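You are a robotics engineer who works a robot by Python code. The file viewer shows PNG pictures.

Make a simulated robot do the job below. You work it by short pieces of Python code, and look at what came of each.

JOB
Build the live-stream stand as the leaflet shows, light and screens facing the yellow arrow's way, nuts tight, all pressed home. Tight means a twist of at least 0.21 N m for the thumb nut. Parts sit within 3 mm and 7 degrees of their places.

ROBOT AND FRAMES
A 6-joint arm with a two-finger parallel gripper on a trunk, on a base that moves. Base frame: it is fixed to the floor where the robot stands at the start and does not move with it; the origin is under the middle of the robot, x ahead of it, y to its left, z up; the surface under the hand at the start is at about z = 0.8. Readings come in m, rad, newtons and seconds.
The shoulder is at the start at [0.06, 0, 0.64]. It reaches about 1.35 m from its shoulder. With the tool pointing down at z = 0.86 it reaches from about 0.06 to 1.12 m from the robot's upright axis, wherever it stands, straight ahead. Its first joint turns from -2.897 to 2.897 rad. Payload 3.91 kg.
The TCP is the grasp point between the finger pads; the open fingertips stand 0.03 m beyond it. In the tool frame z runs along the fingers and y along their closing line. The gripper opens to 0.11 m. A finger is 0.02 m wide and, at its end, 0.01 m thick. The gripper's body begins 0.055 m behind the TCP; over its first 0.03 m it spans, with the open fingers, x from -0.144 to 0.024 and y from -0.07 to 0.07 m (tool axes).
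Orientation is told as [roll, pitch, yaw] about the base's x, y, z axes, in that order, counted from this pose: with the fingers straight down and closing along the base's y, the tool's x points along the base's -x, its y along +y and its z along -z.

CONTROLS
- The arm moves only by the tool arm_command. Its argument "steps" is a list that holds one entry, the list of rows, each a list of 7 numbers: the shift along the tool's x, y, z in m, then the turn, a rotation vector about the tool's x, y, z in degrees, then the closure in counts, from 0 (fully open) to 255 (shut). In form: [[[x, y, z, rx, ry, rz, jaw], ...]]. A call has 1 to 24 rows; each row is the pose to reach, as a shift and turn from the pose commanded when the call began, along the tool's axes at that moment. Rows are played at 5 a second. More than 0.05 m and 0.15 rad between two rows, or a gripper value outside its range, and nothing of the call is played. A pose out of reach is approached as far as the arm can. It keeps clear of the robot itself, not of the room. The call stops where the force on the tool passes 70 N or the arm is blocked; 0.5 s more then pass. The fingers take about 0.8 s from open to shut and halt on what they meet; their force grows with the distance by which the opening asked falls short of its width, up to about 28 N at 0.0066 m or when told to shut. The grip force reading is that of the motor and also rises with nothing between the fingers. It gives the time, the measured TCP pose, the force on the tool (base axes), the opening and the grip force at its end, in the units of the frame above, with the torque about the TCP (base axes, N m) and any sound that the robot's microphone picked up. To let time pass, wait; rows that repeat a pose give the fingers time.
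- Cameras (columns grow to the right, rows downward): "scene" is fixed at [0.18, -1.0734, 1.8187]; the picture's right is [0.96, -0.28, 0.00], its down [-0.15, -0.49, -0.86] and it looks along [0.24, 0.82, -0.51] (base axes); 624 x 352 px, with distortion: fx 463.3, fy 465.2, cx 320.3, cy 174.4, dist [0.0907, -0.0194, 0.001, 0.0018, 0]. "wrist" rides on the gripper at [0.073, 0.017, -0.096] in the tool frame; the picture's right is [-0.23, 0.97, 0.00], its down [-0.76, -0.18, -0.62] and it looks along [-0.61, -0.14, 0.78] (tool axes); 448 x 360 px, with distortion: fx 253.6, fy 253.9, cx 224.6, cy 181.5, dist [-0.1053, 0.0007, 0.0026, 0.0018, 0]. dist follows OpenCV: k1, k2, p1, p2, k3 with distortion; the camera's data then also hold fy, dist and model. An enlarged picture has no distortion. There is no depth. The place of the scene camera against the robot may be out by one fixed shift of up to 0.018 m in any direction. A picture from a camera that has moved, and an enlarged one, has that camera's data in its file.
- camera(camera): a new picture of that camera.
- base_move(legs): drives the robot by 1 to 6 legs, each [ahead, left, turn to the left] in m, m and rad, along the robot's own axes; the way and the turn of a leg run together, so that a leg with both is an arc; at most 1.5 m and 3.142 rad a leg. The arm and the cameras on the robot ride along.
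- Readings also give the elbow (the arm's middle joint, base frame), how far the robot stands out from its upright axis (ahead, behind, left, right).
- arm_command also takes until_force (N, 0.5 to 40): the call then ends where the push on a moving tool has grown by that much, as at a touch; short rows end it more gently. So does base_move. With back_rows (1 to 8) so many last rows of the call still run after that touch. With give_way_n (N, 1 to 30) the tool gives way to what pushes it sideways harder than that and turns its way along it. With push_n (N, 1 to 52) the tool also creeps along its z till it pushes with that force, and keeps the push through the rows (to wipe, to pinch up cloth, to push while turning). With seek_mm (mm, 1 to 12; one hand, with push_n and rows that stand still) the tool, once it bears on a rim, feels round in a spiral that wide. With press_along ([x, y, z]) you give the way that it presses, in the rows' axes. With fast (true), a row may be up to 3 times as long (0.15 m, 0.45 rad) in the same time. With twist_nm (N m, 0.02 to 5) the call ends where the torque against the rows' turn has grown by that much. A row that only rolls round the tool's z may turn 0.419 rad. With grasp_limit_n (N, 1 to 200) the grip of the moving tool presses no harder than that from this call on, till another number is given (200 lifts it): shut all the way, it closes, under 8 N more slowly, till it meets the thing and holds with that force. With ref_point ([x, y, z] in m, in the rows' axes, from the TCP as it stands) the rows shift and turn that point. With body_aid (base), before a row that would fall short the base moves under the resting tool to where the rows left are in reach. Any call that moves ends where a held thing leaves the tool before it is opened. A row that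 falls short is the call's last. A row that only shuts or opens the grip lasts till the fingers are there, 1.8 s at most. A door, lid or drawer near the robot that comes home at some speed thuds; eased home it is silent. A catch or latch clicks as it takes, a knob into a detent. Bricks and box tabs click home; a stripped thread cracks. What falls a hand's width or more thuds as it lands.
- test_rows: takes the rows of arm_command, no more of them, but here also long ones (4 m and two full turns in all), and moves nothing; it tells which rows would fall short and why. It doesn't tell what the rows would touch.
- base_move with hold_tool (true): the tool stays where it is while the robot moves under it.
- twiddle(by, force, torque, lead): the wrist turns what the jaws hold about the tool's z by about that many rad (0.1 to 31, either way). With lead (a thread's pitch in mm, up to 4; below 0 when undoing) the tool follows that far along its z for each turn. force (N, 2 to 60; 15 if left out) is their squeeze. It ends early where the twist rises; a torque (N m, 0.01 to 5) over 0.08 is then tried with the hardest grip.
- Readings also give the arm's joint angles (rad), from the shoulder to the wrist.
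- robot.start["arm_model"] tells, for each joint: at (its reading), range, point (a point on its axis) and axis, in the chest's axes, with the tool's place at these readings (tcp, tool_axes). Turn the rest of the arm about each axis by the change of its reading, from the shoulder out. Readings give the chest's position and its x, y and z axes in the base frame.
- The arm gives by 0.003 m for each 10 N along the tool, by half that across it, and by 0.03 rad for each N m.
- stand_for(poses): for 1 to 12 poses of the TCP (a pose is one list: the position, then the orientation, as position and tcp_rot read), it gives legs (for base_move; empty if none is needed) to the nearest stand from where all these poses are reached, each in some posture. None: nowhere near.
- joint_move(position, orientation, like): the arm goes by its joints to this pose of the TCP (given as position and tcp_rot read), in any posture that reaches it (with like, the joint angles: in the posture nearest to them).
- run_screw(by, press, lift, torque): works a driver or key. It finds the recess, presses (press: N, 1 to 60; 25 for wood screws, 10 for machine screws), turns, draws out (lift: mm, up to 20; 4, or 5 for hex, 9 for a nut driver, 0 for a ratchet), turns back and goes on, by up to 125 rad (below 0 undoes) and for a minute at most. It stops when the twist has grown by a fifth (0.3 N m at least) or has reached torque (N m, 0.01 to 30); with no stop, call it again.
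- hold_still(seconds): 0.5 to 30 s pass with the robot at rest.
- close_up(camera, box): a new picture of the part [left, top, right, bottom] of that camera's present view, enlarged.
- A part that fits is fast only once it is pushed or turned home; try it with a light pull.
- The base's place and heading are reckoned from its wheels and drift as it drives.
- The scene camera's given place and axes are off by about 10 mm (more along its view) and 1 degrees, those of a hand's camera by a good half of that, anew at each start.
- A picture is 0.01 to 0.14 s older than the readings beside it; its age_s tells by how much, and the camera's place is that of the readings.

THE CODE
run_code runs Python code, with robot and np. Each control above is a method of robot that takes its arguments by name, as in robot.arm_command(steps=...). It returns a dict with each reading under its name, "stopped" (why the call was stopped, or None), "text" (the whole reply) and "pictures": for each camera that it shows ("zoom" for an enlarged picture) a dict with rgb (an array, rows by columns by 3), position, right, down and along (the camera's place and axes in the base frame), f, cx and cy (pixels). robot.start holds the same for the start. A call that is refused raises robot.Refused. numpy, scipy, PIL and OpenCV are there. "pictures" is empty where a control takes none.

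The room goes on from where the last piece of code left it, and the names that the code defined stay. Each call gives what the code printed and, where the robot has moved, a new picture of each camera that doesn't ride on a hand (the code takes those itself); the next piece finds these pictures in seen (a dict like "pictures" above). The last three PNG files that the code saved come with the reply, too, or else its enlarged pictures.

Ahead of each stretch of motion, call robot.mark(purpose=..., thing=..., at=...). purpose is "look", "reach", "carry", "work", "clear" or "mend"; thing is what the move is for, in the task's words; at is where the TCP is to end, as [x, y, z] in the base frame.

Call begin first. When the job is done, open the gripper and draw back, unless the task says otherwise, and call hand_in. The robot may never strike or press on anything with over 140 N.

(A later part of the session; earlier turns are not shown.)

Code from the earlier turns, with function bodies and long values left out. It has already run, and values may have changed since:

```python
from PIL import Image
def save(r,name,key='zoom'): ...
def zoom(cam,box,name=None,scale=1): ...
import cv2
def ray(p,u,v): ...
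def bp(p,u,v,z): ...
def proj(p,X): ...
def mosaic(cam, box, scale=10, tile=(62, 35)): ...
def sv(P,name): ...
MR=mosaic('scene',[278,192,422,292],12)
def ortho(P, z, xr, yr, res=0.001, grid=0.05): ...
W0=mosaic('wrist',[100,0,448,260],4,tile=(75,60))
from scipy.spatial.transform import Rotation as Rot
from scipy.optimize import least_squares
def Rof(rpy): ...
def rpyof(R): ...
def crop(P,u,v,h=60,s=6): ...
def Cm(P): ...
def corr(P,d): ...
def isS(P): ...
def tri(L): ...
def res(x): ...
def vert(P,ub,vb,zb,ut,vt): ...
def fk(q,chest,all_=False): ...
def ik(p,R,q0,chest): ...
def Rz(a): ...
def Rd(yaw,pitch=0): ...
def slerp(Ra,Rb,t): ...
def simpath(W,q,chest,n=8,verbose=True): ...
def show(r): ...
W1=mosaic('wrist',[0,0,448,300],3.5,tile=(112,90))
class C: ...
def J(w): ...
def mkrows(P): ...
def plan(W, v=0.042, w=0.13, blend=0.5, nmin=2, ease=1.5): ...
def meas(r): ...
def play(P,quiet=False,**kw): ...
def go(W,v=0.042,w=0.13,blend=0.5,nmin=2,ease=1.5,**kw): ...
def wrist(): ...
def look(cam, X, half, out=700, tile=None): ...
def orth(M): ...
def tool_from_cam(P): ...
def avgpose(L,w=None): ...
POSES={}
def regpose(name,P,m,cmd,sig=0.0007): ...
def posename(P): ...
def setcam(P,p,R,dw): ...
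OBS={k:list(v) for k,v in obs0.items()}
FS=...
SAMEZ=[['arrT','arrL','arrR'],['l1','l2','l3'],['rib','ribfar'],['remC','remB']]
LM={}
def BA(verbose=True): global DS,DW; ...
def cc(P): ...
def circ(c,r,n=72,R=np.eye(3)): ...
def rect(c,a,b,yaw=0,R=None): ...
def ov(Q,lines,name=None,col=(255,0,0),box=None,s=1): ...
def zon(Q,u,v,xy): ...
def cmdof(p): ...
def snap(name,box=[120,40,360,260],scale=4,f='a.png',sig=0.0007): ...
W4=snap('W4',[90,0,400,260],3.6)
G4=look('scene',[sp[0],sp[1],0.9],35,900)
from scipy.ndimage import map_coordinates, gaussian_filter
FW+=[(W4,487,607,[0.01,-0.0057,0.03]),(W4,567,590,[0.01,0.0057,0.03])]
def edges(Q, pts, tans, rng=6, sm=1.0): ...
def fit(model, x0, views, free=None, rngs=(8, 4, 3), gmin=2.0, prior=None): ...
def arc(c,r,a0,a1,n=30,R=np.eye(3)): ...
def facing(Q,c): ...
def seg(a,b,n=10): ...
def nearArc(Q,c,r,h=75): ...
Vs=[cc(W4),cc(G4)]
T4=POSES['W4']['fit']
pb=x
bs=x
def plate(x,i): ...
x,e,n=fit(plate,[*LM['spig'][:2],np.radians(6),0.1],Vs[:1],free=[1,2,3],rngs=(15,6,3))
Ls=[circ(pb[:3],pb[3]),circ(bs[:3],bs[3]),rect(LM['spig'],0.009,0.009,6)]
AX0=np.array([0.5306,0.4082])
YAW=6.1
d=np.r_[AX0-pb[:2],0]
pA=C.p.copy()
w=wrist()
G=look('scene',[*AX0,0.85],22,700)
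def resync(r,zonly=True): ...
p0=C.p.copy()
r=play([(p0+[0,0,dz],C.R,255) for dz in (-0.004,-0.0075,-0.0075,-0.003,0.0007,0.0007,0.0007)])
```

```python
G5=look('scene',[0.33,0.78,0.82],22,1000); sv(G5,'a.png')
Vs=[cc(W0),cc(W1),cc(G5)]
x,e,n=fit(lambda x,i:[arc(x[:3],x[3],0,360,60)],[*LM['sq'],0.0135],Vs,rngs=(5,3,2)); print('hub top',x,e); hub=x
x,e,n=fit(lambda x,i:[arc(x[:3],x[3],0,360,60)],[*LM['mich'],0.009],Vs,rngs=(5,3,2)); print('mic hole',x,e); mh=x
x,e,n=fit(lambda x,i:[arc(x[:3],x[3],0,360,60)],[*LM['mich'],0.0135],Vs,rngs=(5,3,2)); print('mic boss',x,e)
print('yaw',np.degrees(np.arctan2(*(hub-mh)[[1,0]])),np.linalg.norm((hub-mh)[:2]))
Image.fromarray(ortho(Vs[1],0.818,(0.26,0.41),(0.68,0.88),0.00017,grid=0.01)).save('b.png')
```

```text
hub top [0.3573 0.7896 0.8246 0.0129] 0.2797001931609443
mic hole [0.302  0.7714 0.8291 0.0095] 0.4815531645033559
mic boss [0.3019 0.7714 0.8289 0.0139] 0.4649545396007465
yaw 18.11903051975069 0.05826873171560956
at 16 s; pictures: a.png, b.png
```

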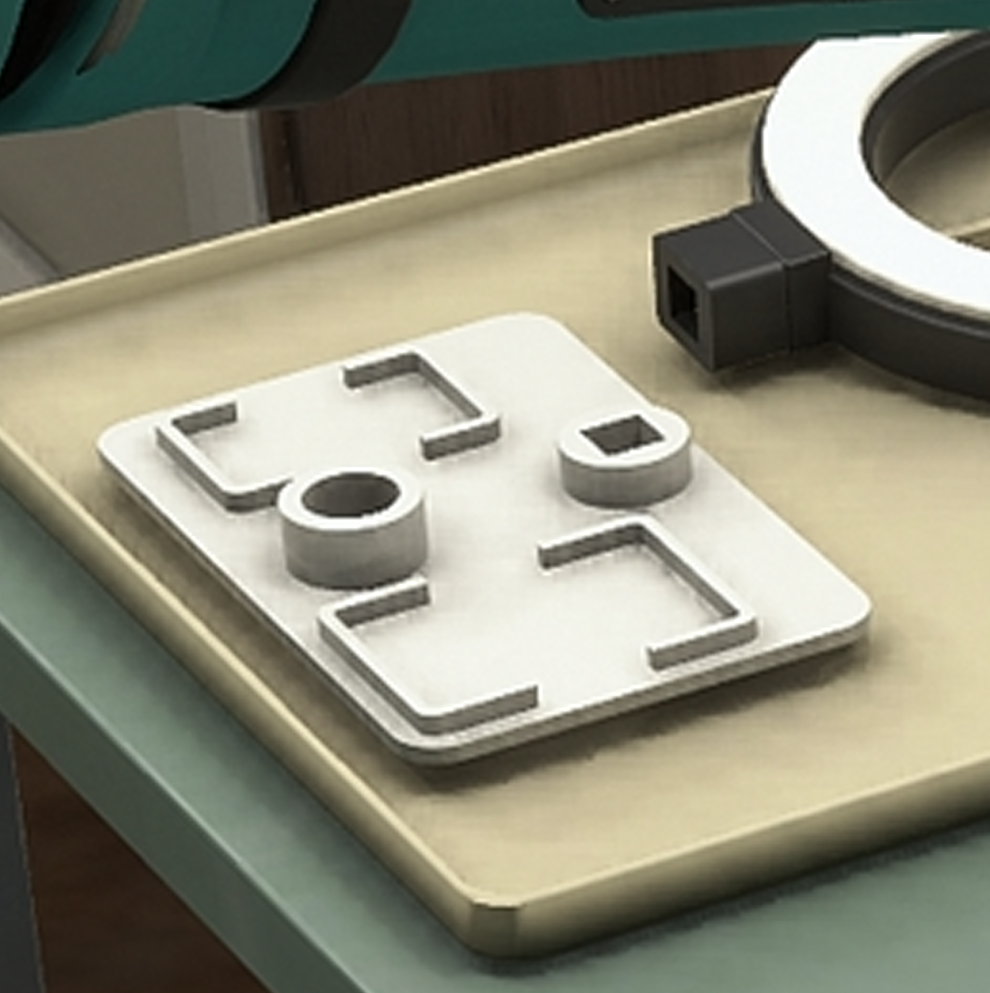

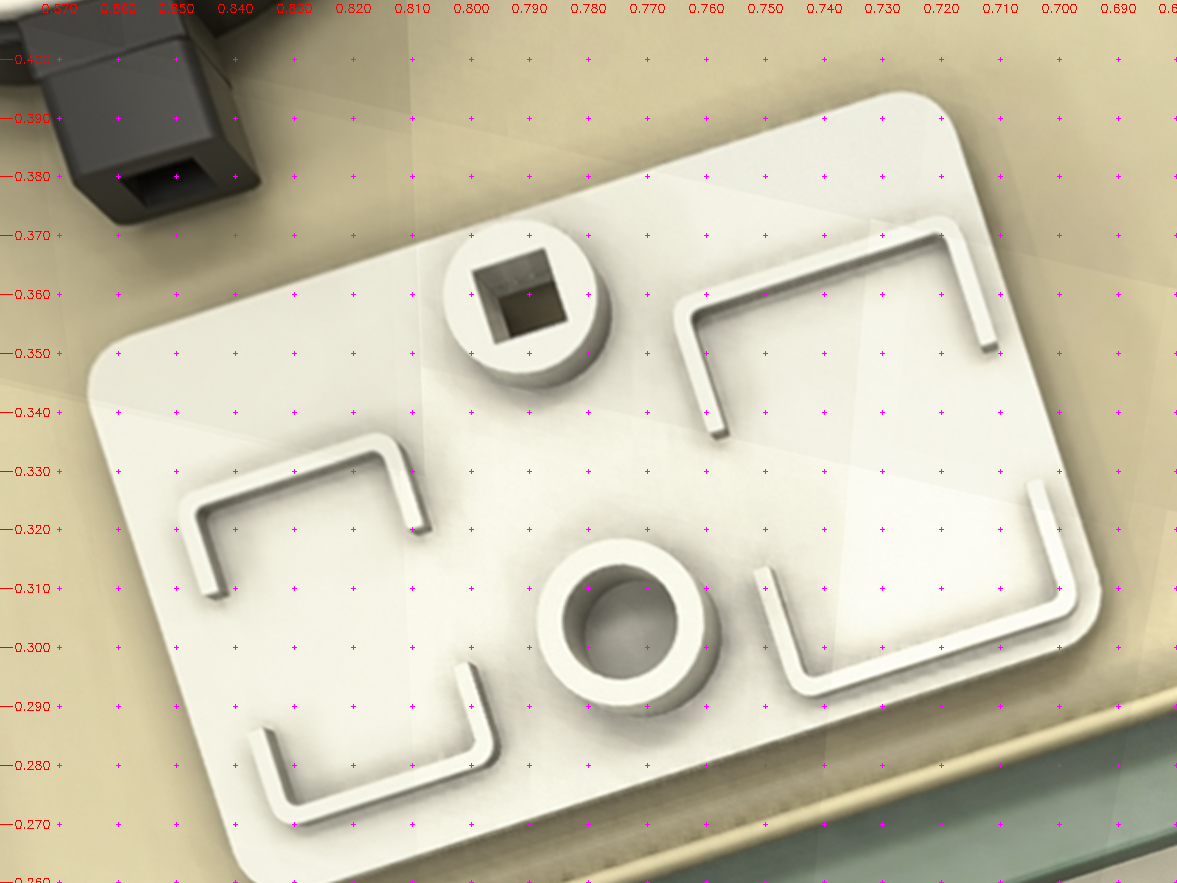

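```python
robot.mark(purpose='clear',thing='black pole',at=[*AX0,0.97])
p0=C.p.copy()
play([(p0,C.R,J(0.04))],quiet=True)
robot.mark(purpose='reach',thing='accessory tray',at=[hub[0],hub[1],0.846])
r=go([(p0+[0,0,0.055],None,None),(cmdof([0.385,0.73,0.96]),Rd(-66),J(0.045)),(cmdof([hub[0],hub[1],0.93]),Rd(-72),None),(cmdof([hub[0],hub[1],0.885]),None,None)],blend=0.6)
W5=snap('W5',[60,0,400,260],3.2)
G5=look('scene',[0.33,0.78,0.84],25,800); sv(G5,'b.png')
GS=look('scene',[*AX0,0.87],22,700); sv(GS,'c.png')
```

```text
t 19.9 pos [0.3562 0.7895 0.8844] rpy [ -0.23   0.23 -71.96] F [0.2, 0.0, 0.4] T [0.0, 0.01, 0.0] w 0.0447 gf 0.0 stop: None
    joints allow a turn about the tool's z of: [0.524, -5.236]
    rows 16 meas-cmd mm/deg [-1.63 -3.05 -0.3   0.15  0.29  0.04]
W5 cam-cmd [ 0.3 -1.5 -0.1] [ 0.06  0.31 -0.18]
at 20 s; pictures: scene, a.png, b.png, c.png
```

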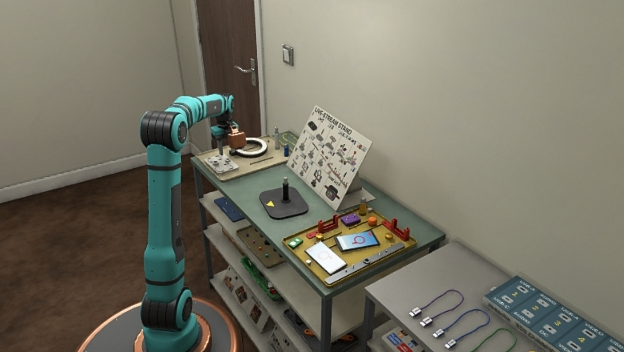

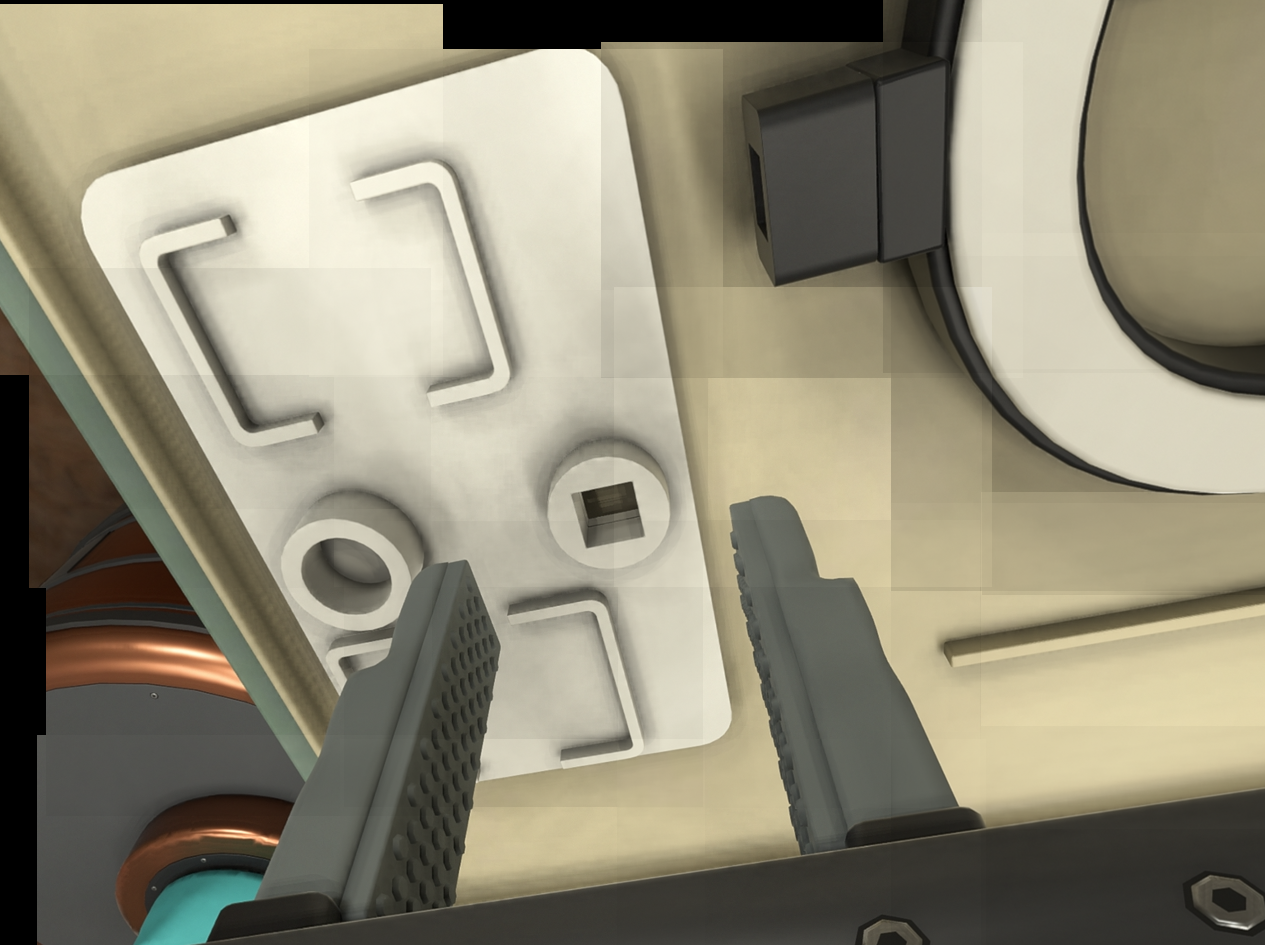

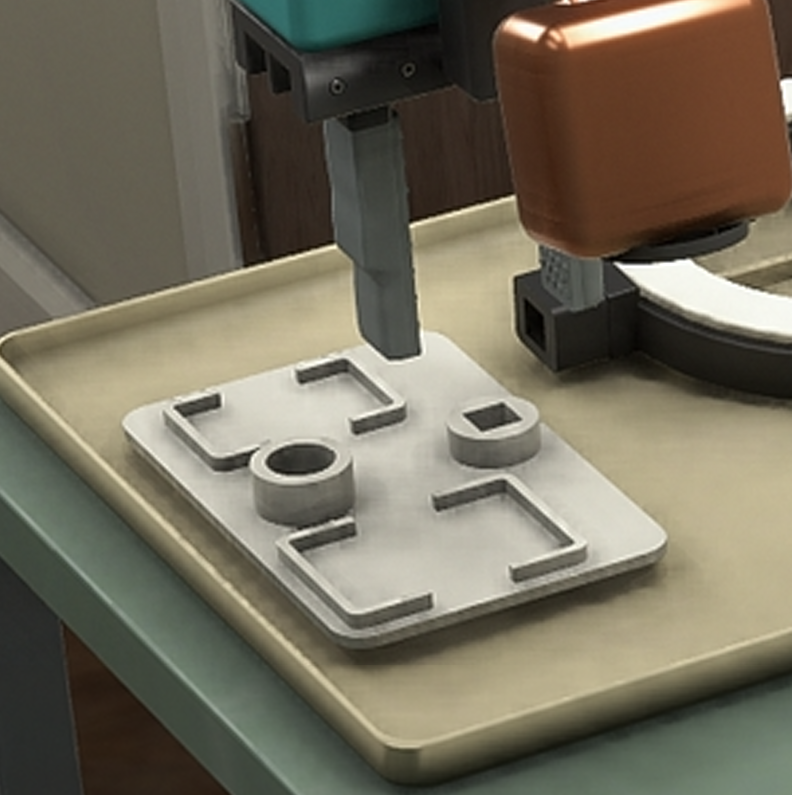

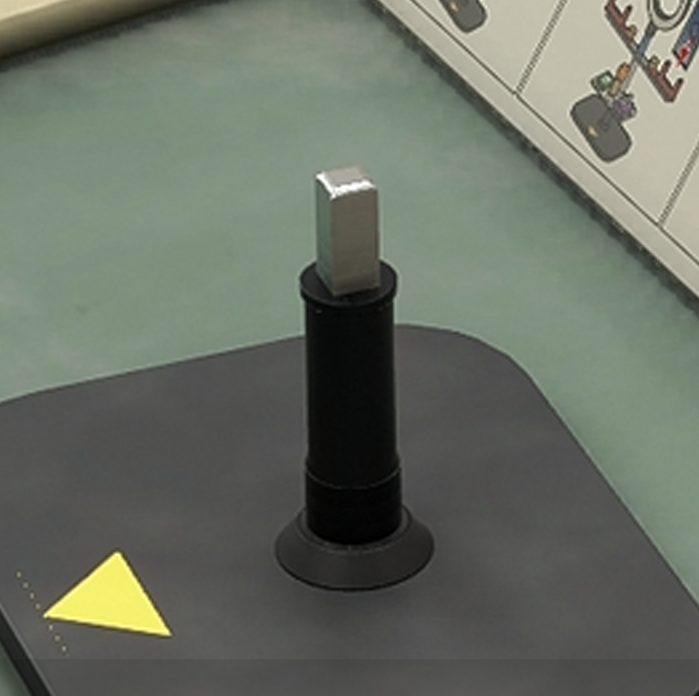

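```python
OBS['sq']+=[(W5,608.5,513.5),(G5,492,414)]; OBS['mich']+=[(W5,346,576),(G5,301,459)]; OBS['rib']+=[(W5,951,655)]; OBS['rsock']+=[(W5,758,192),(G5,535,323)]
BA()
Vs=[cc(W5),cc(W1),cc(G5)]
hub,e,n=fit(lambda x,i:[arc(x[:3],x[3],0,360,60)],hub,Vs,rngs=(5,3,2)); print('hub top',hub,e)
mh,e,n=fit(lambda x,i:[arc(x[:3],x[3],0,360,60)],mh,Vs,rngs=(5,3,2)); print('mic hole',mh,e)
yw=np.arctan2(*(hub-mh)[[1,0]]); print(np.degrees(yw))
def loc(o,yaw,pts): return np.array([o[0],o[1],0])+np.array(pts,float)@Rz(yaw).T
def plm(x,i):
    z=x[3]
    return [seg(*loc(hub,x[0],[[x[1],-0.06,z],[x[1],0.06,z]]),30),seg(*loc(hub,x[0],[[-0.065,x[2],z],[0.0,x[2],z]]),20)]
pl,e,n=fit(plm,[yw,0.016,0.078,0.8146],Vs,rngs=(8,4,2)); print('plate',np.degrees(pl[0]),pl,e)
ov(Vs[0],[circ(hub[:3],hub[3]),circ(mh[:3],mh[3])]+plm(pl,0),'a.png')
T5=POSES['W5']['fit']; print(T5[0]-C.p, np.degrees(rpyof(T5[1])))
for n in ['spig','arrT']: print(LM[n])
print('black top',zon(cc(GS),346,177,LM['spig']),zon(cc(GS),349,281,LM['spig']))
```

```text
cost 35.7099689647801 DS [-0.0001 -0.0027 -0.0206  0.0102  0.0275 -0.004 ] DW [ 0.0002 -0.0009  0.0001  0.0086  0.0054 -0.0023]
 FW [ 1.1 -0.5  1.1 -0.1 -1.3  0.1 -1.2  1.1  0.5 -0.9  1.6  0.7 -2.2 -0.6  0.8 -0.5 -1.2 -0. ]  FS [-0.4 -0.7 -0.6 -0.4  0.7 -1.5  0.8 -0.6  0.1 -0.8]
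  W0 [ 0.2 -2.6 -0.1] [ 1.4  0.9 -0.4]
  W1 [-0.1  0.1 -0.6] [ 0.8  0.9 -0.8]
  W2 [-0.2 -0.7 -0.2] [-1.1 -0.3  0.8]
  W3 [-0. -0.  0.] [0. 0. 0.]
  W4 [0.1 0.4 0.5] [-0.4 -1.6  0.4]
  W5 [0.2 0.4 0.3] [0.2 0.1 0.4]
hub top [0.3571 0.7886 0.8249 0.0128] 0.4878601243532069
mic hole [0.302  0.771  0.829  0.0095] 0.4875239231661417
17.758966896985815
plate 17.78965116392997 [0.3105 0.0179 0.0777 0.815 ] 0.4789969091311936
[-0.0005 -0.0019  0.0001] [ -0.2549   0.2063 -72.0523]
[0.5305 0.4079 0.8338]
[0.4501 0.3992 0.8117]
black top [0.5307 0.4078 0.9187] [0.5308 0.4078 0.8892]
at 20 s; pictures: a.png
```

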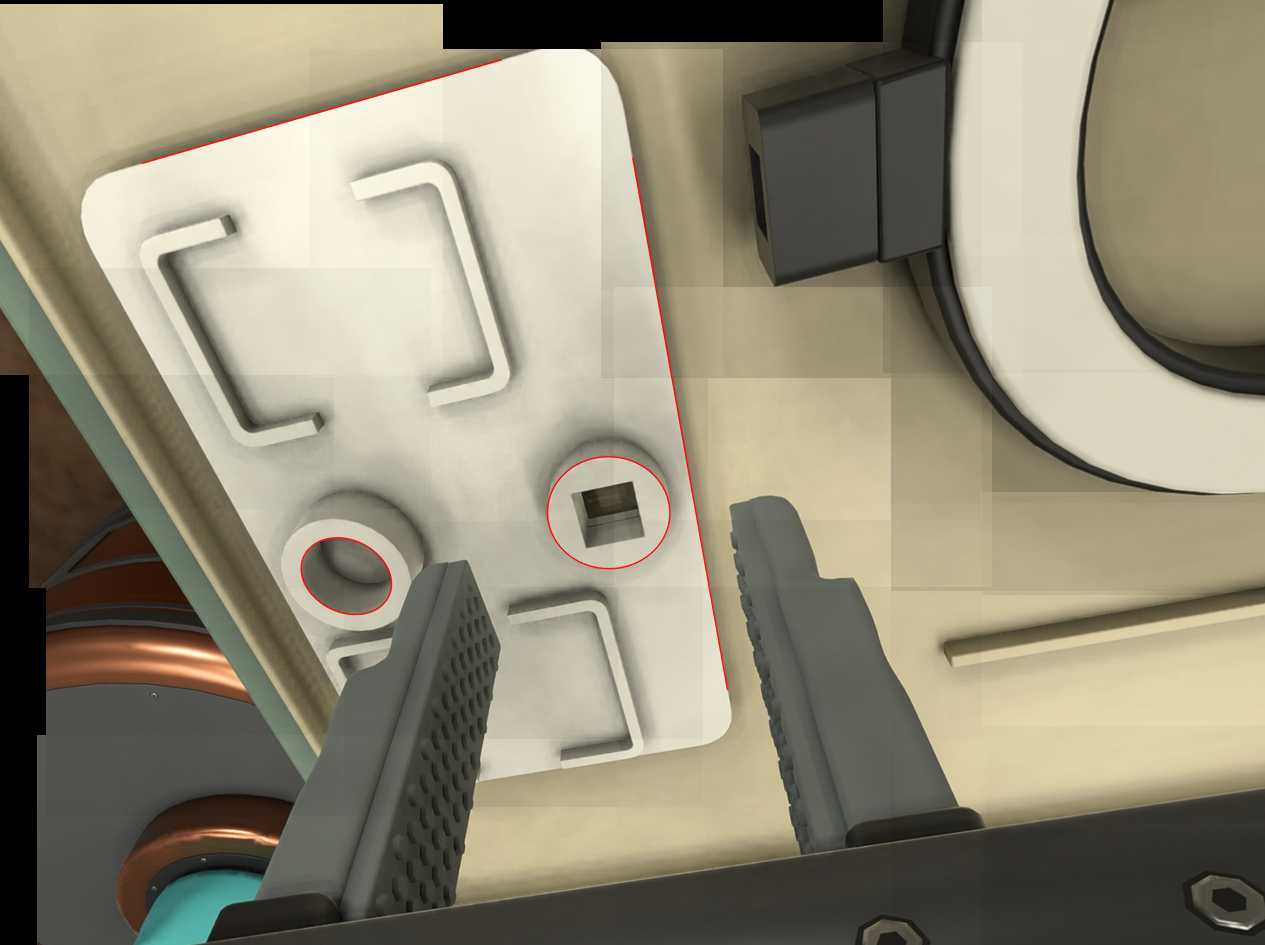

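```python
C.off=T5[0]-C.p
tg=cmdof([hub[0],hub[1],0.8462])
P=plan([(tg+[0,0,0.02],Rd(-72.2),J(0.04)),(tg,None,None)],v=0.02)+[(tg,Rd(-72.2),255)]
r=play(P)
W6=snap('W6',[60,0,400,260],3.2)
def ortho2(Q,o,yaw,z,ar,br,res,grid=0.01,Rm=None):
    a=np.arange(ar[1],ar[0],-res); b=np.arange(br[1],br[0],-res); B,A=np.meshgrid(b,a)
    Rm=Rz(yaw) if Rm is None else Rm
    X=np.array([o[0],o[1],z])+np.stack([A.ravel(),B.ravel(),0*A.ravel()],1)@Rm.T
    uv=proj(Q,X).astype(np.float32)
    im=np.ascontiguousarray(cv2.remap(Q['rgb'],uv[:,0].reshape(A.shape),uv[:,1].reshape(A.shape),cv2.INTER_CUBIC))
    for x in np.arange(np.ceil(ar[0]/grid)*grid,ar[1],grid):
        v=int(round((ar[1]-x)/res)); cv2.putText(im,'%d'%round(x*1000),(2,v+4),0,0.4,(255,0,0),1)
        for y in np.arange(np.ceil(br[0]/grid)*grid,br[1],grid):
            cv2.drawMarker(im,(int(round((br[1]-y)/res)),v),(255,0,255),cv2.MARKER_CROSS,5,1)
    for y in np.arange(np.ceil(br[0]/grid)*grid,br[1],grid):
        cv2.putText(im,'%d'%round(y*1000),(int(round((br[1]-y)/res))-8,12),0,0.4,(255,0,0),1)
    return im
Image.fromarray(np.vstack([ortho2(cc(W),hub,pl[0],0.819,(-0.085,0.025),(-0.085,0.085),0.0002) for W in (W5,W1)])).save('b.png')
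```

```text
t 22.0 pos [0.3558 0.7875 0.8451] rpy [  0.06   0.   -72.42] F [-0.5, -0.6, 0.9] T [0.05, 0.05, 0.02] w 0.0246 gf 27.9 stop: None
    joints allow a turn about the tool's z of: [0.524, -5.411]
    rows 5 meas-cmd mm/deg [-1.8  -3.04 -0.98  0.02 -0.05 -0.22]
W6 cam-cmd [-0.9 -1.8 -1.2] [-0.14 -0.03 -0.43]
at 22 s; pictures: scene, a.png, b.png
```

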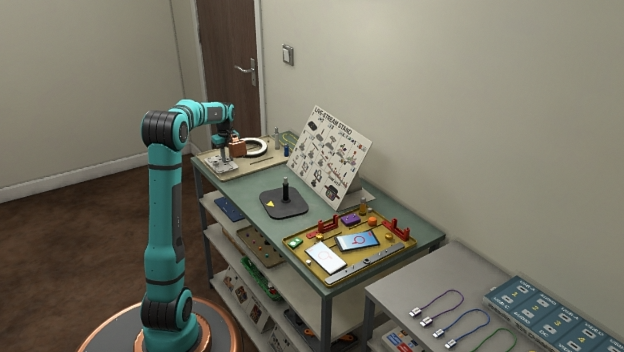

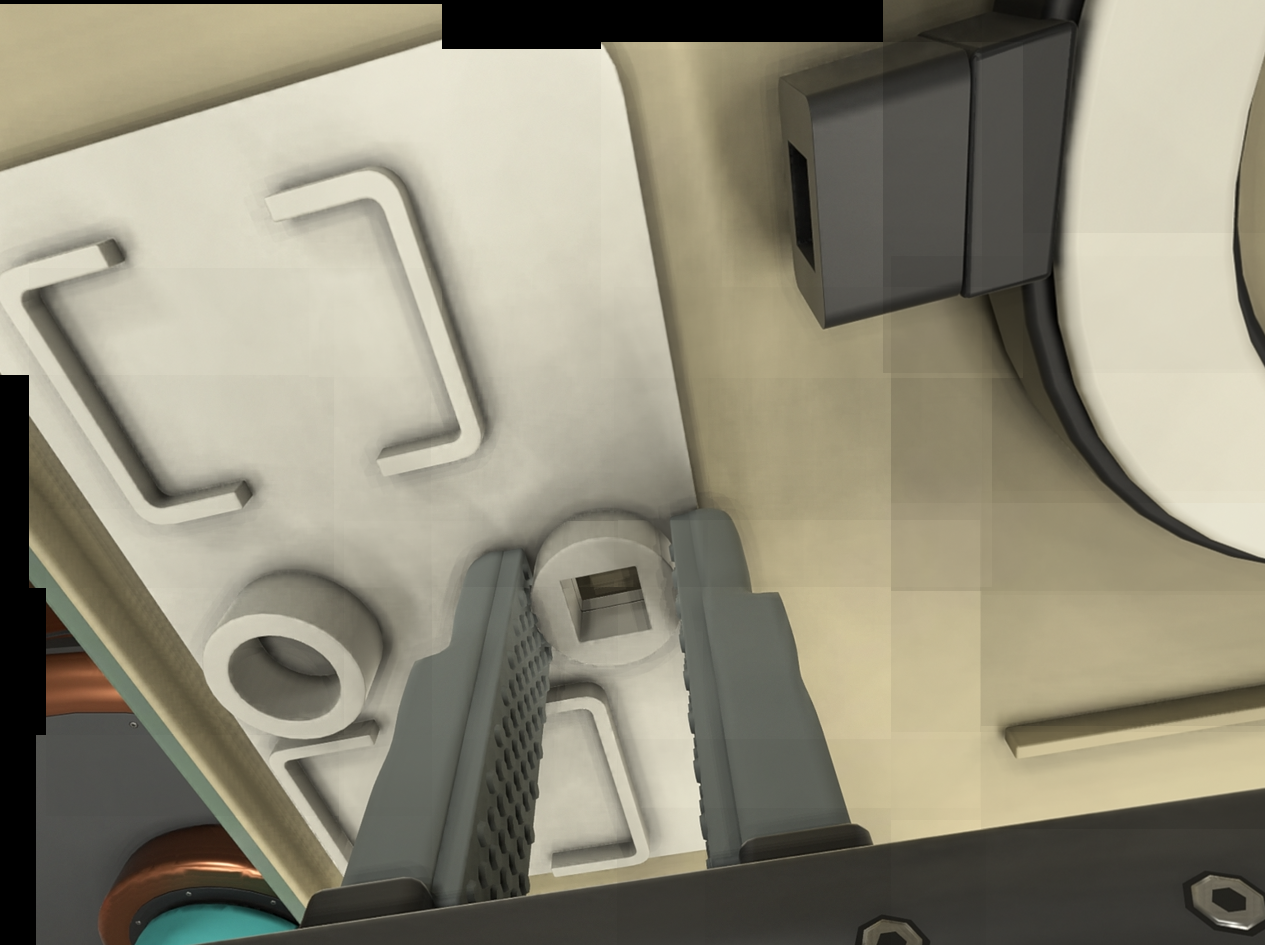

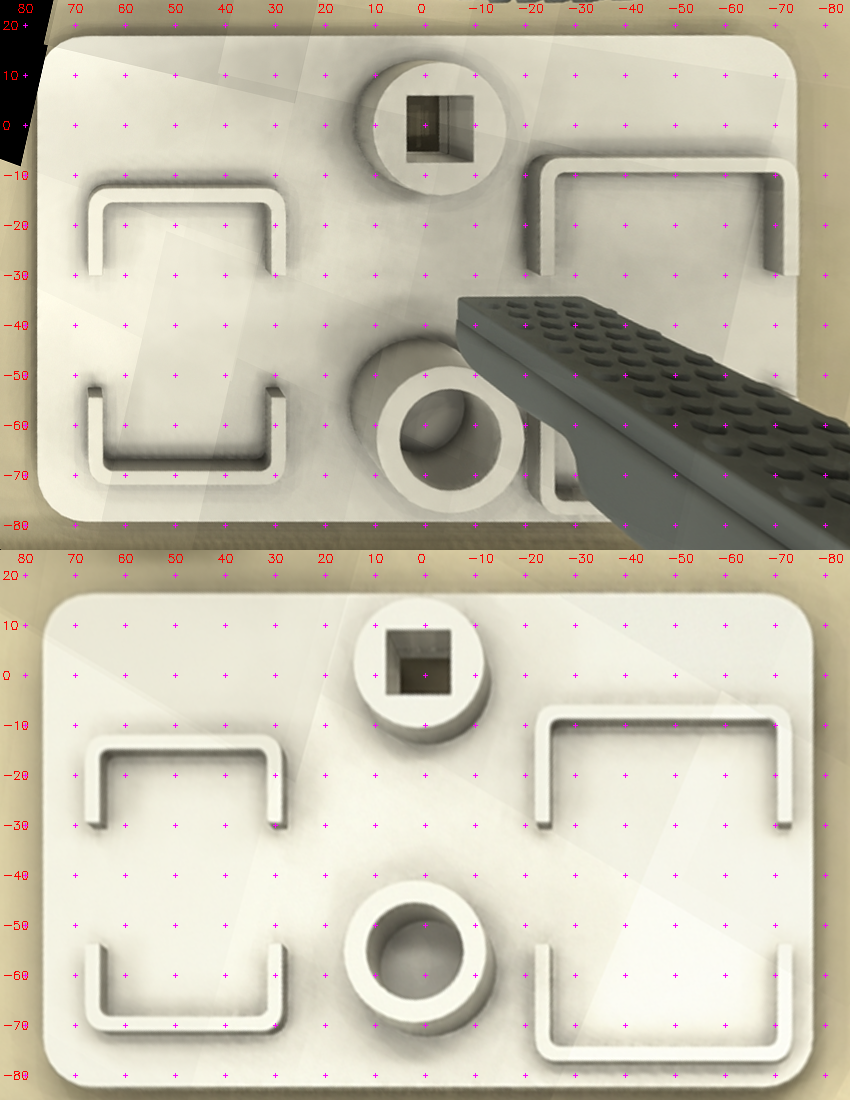

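```python
AX0=np.array([0.5306,0.4079])
robot.mark(purpose='carry',thing='accessory tray',at=[*AX0,0.925])
p0=C.p.copy()
r=go([(p0+[0,0,0.05],None,None),([0.42,0.66,0.985],Rd(-76),None),(cmdof([*AX0,0.99]),Rd(-83.9),None),(cmdof([*AX0,0.966]),None,None)],blend=0.6)
W7=snap('W7',[0,0,448,260],2.7)
G7=look('scene',[*AX0,0.915],25,900); sv(G7,'b.png')
```

```text
t 25.3 pos [0.529  0.4068 0.9655] rpy [  0.   0. -84.] F [-0.7, 0.3, -1.2] T [0.01, -0.05, 0.04] w 0.0246 gf 27.9 stop: None
    joints allow a turn about the tool's z of: [1.047, -4.887]
    rows 14 meas-cmd mm/deg [-2.08 -3.   -0.38  0.    0.   -0.1 ]
W7 cam-cmd [-1.2 -3.8  0.4] [-0.13  0.35 -0.06]
at 25 s; pictures: scene, a.png, b.png
```

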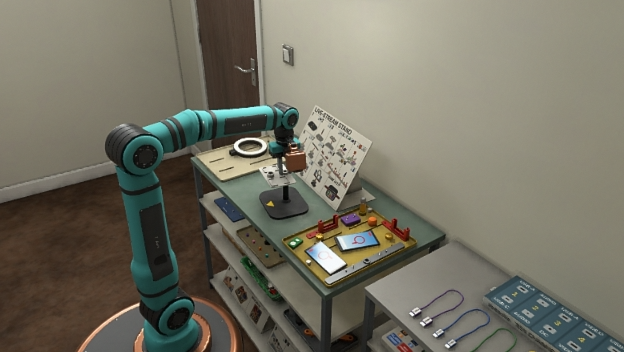

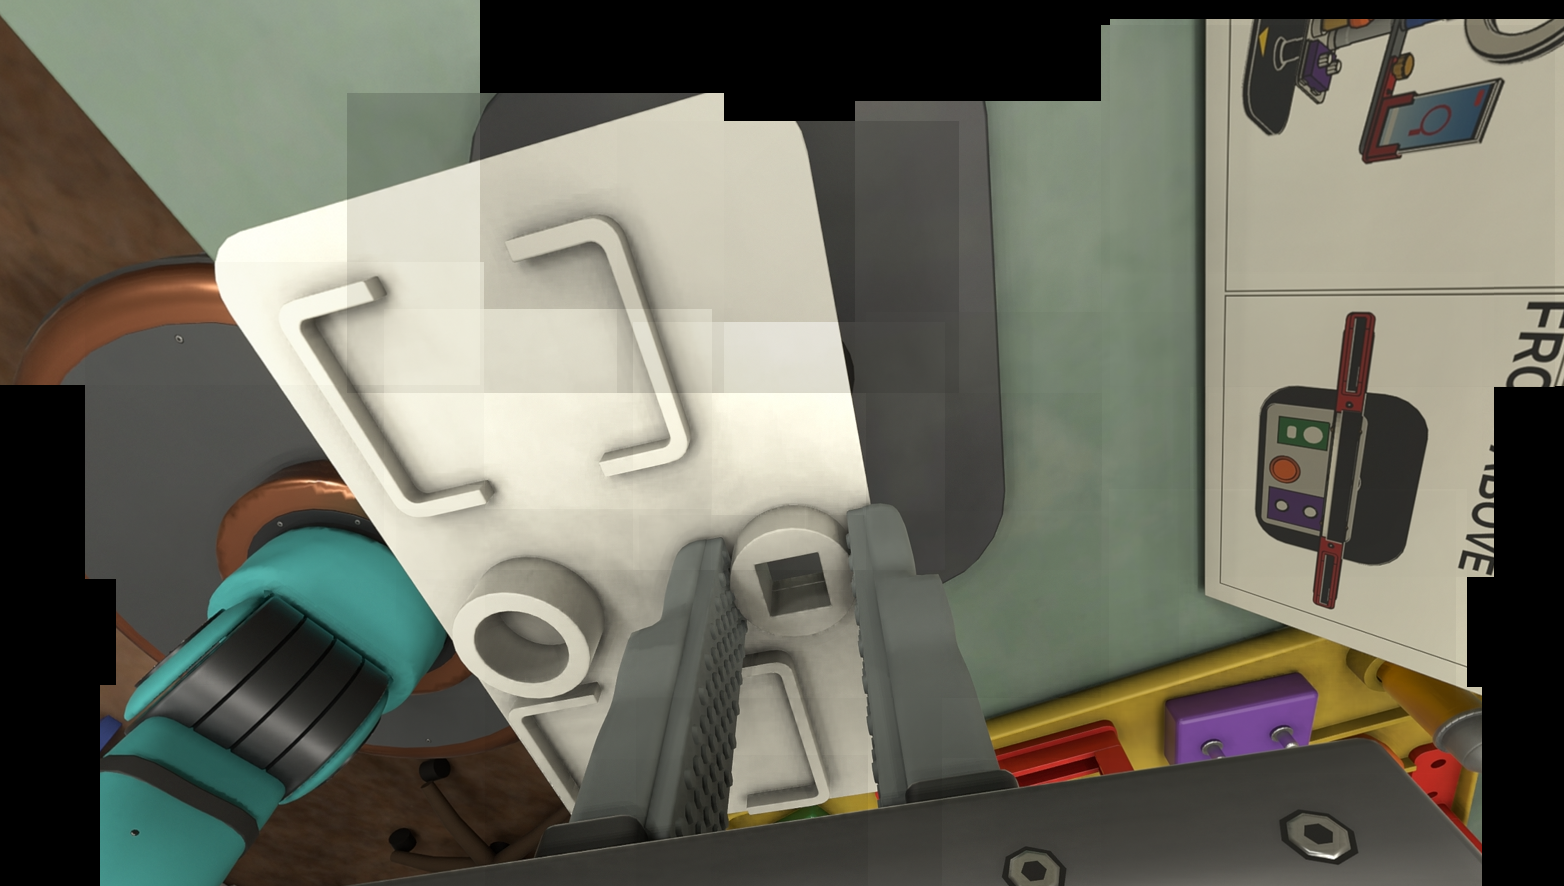

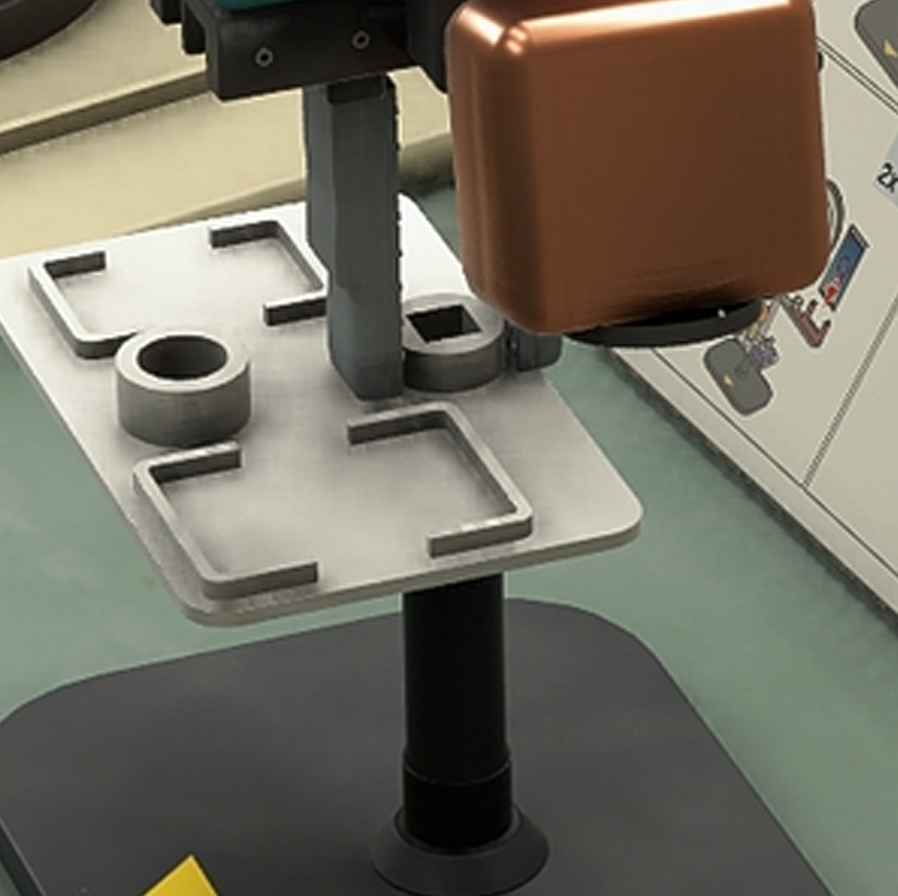

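```python
OBS['l3']+=[(W7,1220,583)]; OBS['l4']=[(W0,553,1115),(W1,824,1045),(W7,1225,293)]; SAMEZ[1].append('l4'); OBS['knobB']+=[(W7,1292,744)]
BA()
def Rx6(x): return Rot.from_euler('xyz',x[3:6]).as_matrix()
def tf(x,pts): return np.array(pts,float)@Rx6(x).T+x[:3]
def platemodel(x,i,scene=(1,)):
    # origin: middle of the hub's top
    L=[rect([0,0,0],0.0128,0.0128)]; L=[seg(L[0][k]*0.8+L[0][k+1]*0.2,L[0][k]*0.2+L[0][k+1]*0.8,6) for k in range(4)]
    L+=[arc([-0.058,0,0.004],0.0095,0,360,40)]
    if i not in scene: L+=[seg([0.018,0.06,-0.01],[0.018,0.02,-0.01],15),seg([-0.07,0.078,-0.01],[-0.02,0.078,-0.01],15),seg([-0.08,0.065,-0.01],[-0.08,0.02,-0.01],15)]
    else: L+=[seg([0.018,-0.065,-0.01],[0.018,-0.03,-0.01],15),seg([-0.07,0.078,-0.01],[-0.03,0.078,-0.01],15),seg([-0.08,0.05,-0.01],[-0.08,0.02,-0.01],6)]
    return [tf(x,l) for l in L]
T7=POSES['W7']['fit']; Vs=[cc(W7),cc(G7)]
px,e,n=fit(platemodel,[*(T7[0]+[0,0,-0.0205]),0,0,np.radians(6.1)],Vs,rngs=(10,5,3)); print(px[:3],np.degrees(px[3:]),e,n)
ov(Vs[0],platemodel(px,0),'a.png',box=[200,80,1000,760],s=1.2); ov(Vs[1],platemodel(px,1)+[circ([*AX0,0.8115],0.0198)],'b.png')
print(T7[0],T7[0]-C.p,np.degrees(rpyof(T7[1])),LM['spig'])
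```

```text
cost 38.401235394792835 DS [-0.0004 -0.0034 -0.0214  0.0095  0.0275 -0.0023] DW [ 0.0004 -0.0006  0.      0.0107  0.0039 -0.0019]
 FW [ 1.2 -0.4  1.3 -0.  -1.4 -0.  -1.2  1.   0.6 -0.9  1.7  0.7 -2.2 -0.6  0.8 -0.5 -1.2 -0. ]  FS [-0.2 -0.8 -0.4 -0.3  0.6 -1.6  0.7 -0.8  0.2 -0.9]
  W0 [ 0.1 -2.6  0.1] [ 1.3  0.6 -0.4]
  W1 [ 0.1  0.2 -0.4] [ 0.8  0.6 -0.8]
  W2 [-0.2 -0.8 -0.4] [-1.1 -0.4  0.8]
  W3 [ 0. -0.  0.] [0. 0. 0.]
  W4 [-0.1  0.3  0.4] [-0.6 -1.4  0.5]
  W5 [-0.   0.3  0.3] [0.2 0.2 0.4]
  W6 [ 0.  0. -0.] [ 0.  0. -0.]
  W7 [0.2 0.3 0. ] [ 0.6 -0.2 -0.3]
[0.5295 0.4078 0.9457] [0.094  0.2948 6.1021] 0.4825159906506781 202
[0.5297 0.4067 0.9659] [-0.0014 -0.0031  0.    ] [ -0.1644  -0.012  -83.9991] [0.53   0.4076 0.8337]
at 25 s; pictures: a.png, b.png
```

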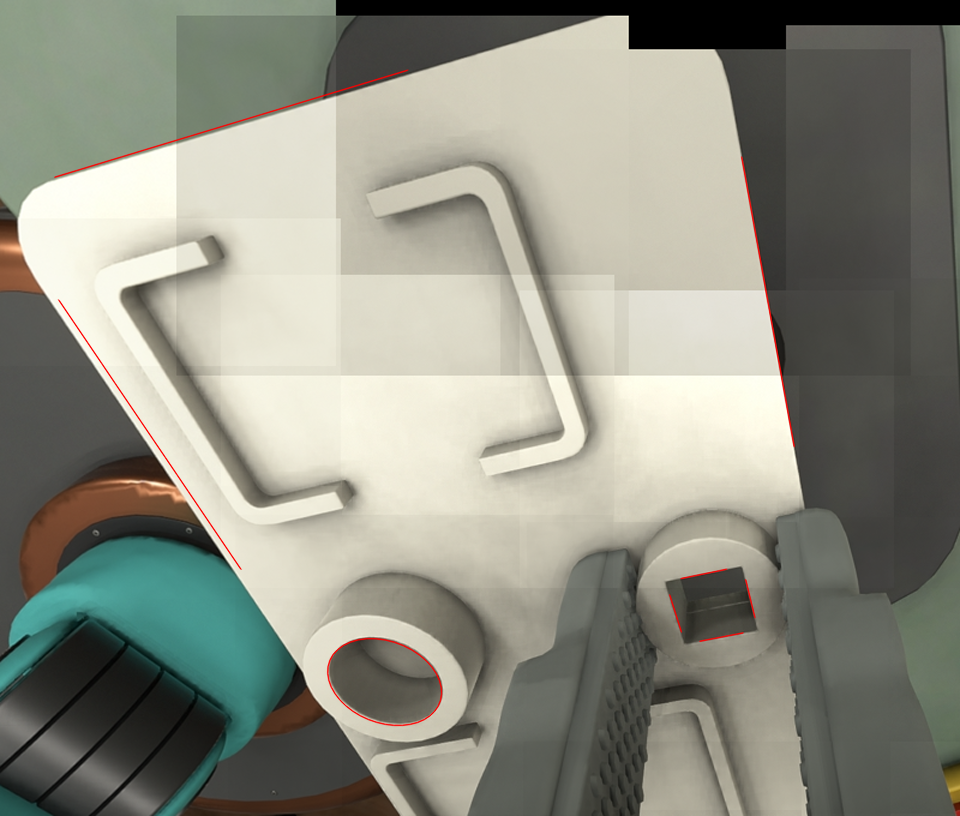

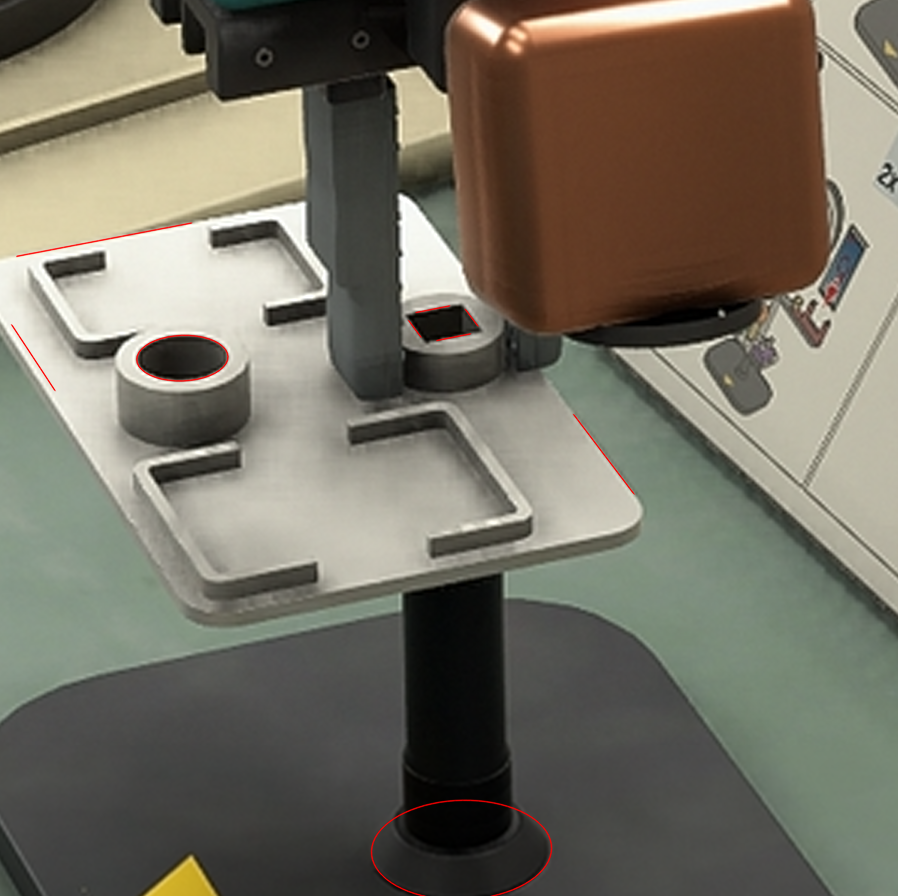

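```python
AX0=np.array([0.5302,0.4076]); C.off=T7[0]-C.p
pA=C.p+np.r_[AX0-px[:2],0]
r=play([(pA+[0,0,-0.005*k],C.R,255) for k in range(1,11)],until_force=8)
print(resync(r),C.p)
W=mosaic('wrist',[150,60,330,220],4.5); sv(W,'a.png')
G=look('scene',[*AX0,0.89],25,800); sv(G,'b.png')
```

```text
t 27.6 pos [0.5296 0.4076 0.929 ] rpy [ -0.34   0.06 -84.  ] F [-3.1, 0.0, -3.8] T [0.0, 0.08, 0.03] w 0.0246 gf 28.0 stop: stopped in row 9: the force on the tool changed by as much as was asked; the commanded pose now lies on the row's line, as far along as the tool got
    joints allow a turn about the tool's z of: [1.047, -4.887] | stopped in row 9: the force on the tool changed by as much as was asked; the commanded pose now lies on the row's line, as far along as the tool got
    rows 10 meas-cmd mm/deg [-2.14 -1.99 13.12  0.02  0.35 -0.1 ]
[0.5299 0.4072 0.929 ] [0.5317 0.4096 0.9302]
at 28 s; pictures: scene, a.png, b.png
```

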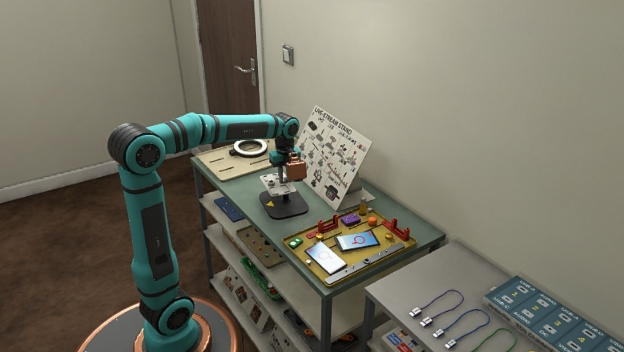

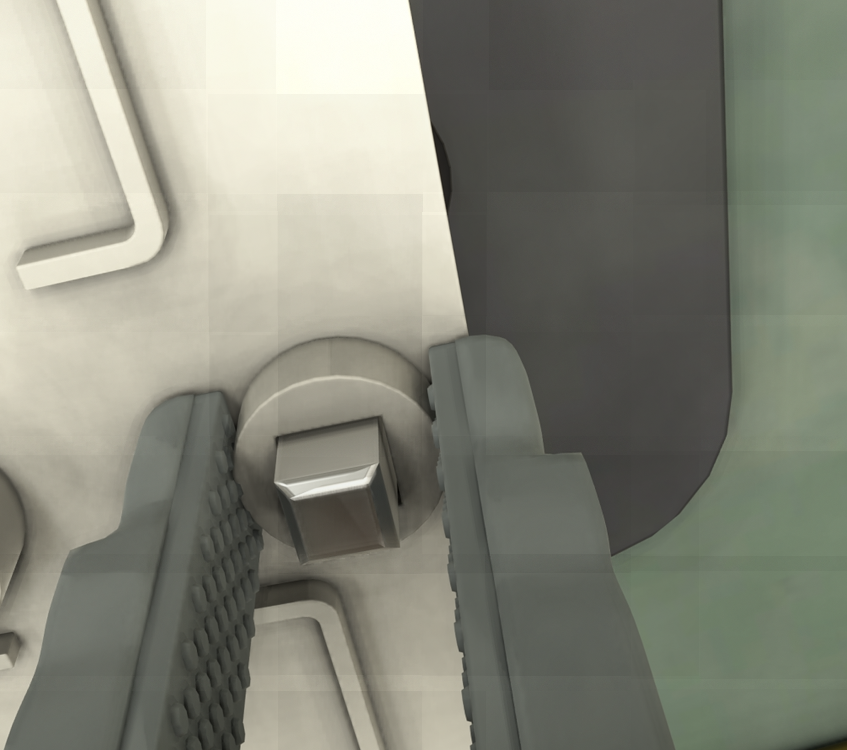

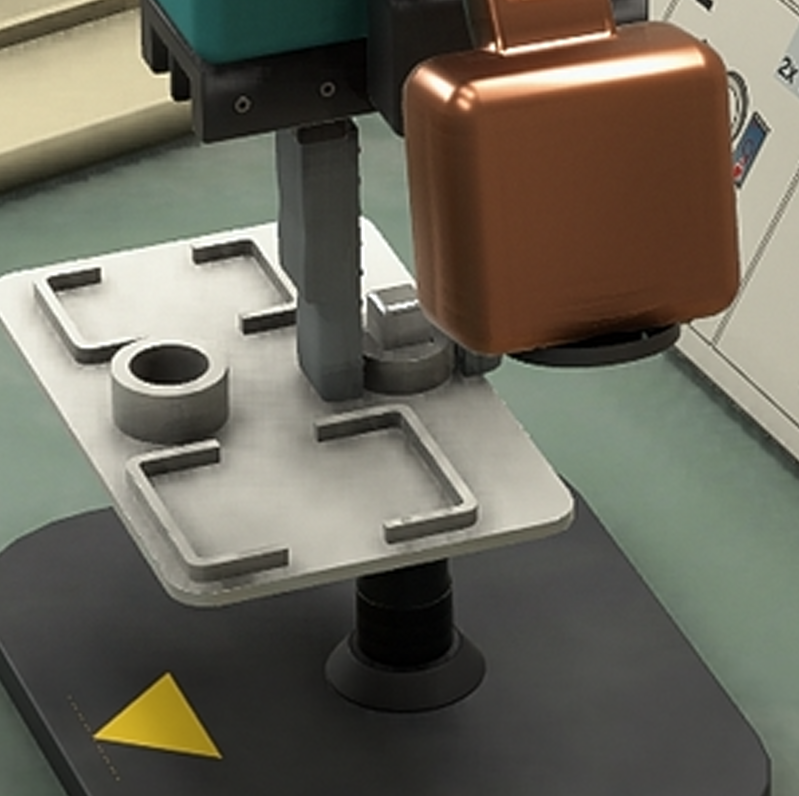

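```python
robot.mark(purpose='work',thing='accessory tray',at=[*AX0,0.924])
r=play([(C.p,C.R,255)]*5,push_n=22)
print(resync(r),C.p)
W=mosaic('wrist',[150,60,330,220],4.5); sv(W,'a.png')
```

```text
t 28.9 pos [0.5304 0.4075 0.9242] rpy [ -0.23  -0.11 -84.  ] F [-3.8, -1.8, 17.8] T [-0.08, 0.08, -0.02] w 0.0245 gf 27.7 stop: None
    mean force: [-3.98, -1.81, 11.55] | joints allow a turn about the tool's z of: [1.047, -4.887] | heard: snap
    rows 5 meas-cmd mm/deg [-1.34 -2.09 -5.95 -0.14  0.22 -0.1 ]
[0.5304 0.4066 0.9239] [0.5317 0.4096 0.9185]
at 29 s; pictures: scene, a.png
```

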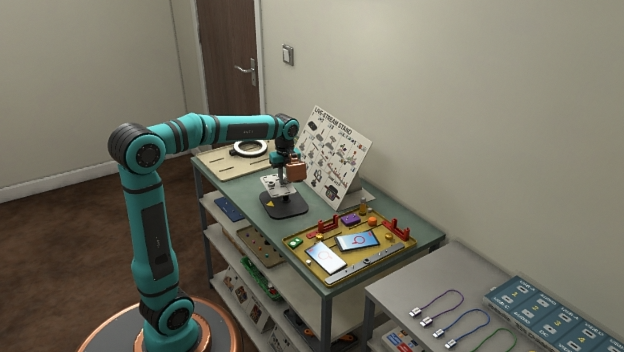

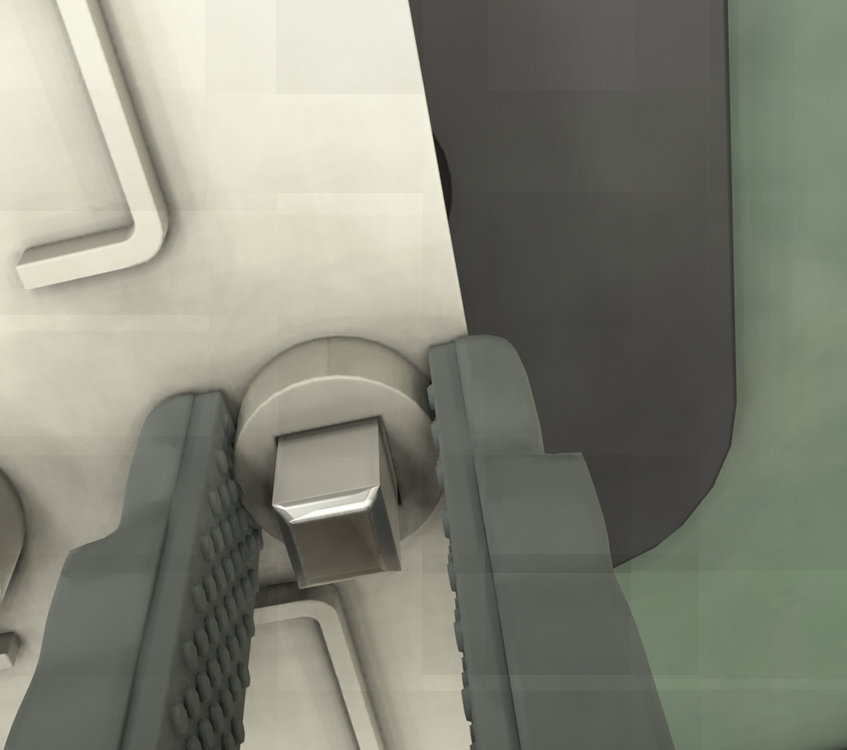

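```python
p0=np.array([C.p[0],C.p[1],0.9258])
r=play([(p0+[0,0,-0.002],C.R,255),(p0,C.R,255),(p0,C.R,255),(p0,C.R,255)])
GM=look('scene',[0.79,0.24,0.84],22,1000); sv(GM,'a.png')
ov(cc(W7),[],'b.png',box=[1150,560,1500,820],s=3)
```

```text
t 29.8 pos [0.5305 0.4075 0.9242] rpy [ -0.23  -0.11 -84.  ] F [-4.2, -2.4, 1.5] T [-0.01, 0.09, 0.03] w 0.0245 gf 28.1 stop: None
    mean force: [-4.9, -2.15, 1.51] | joints allow a turn about the tool's z of: [1.047, -4.887]
    rows 4 meas-cmd mm/deg [-1.24 -2.09 -1.6  -0.14  0.22 -0.1 ]
at 30 s; pictures: scene, a.png, b.png
```

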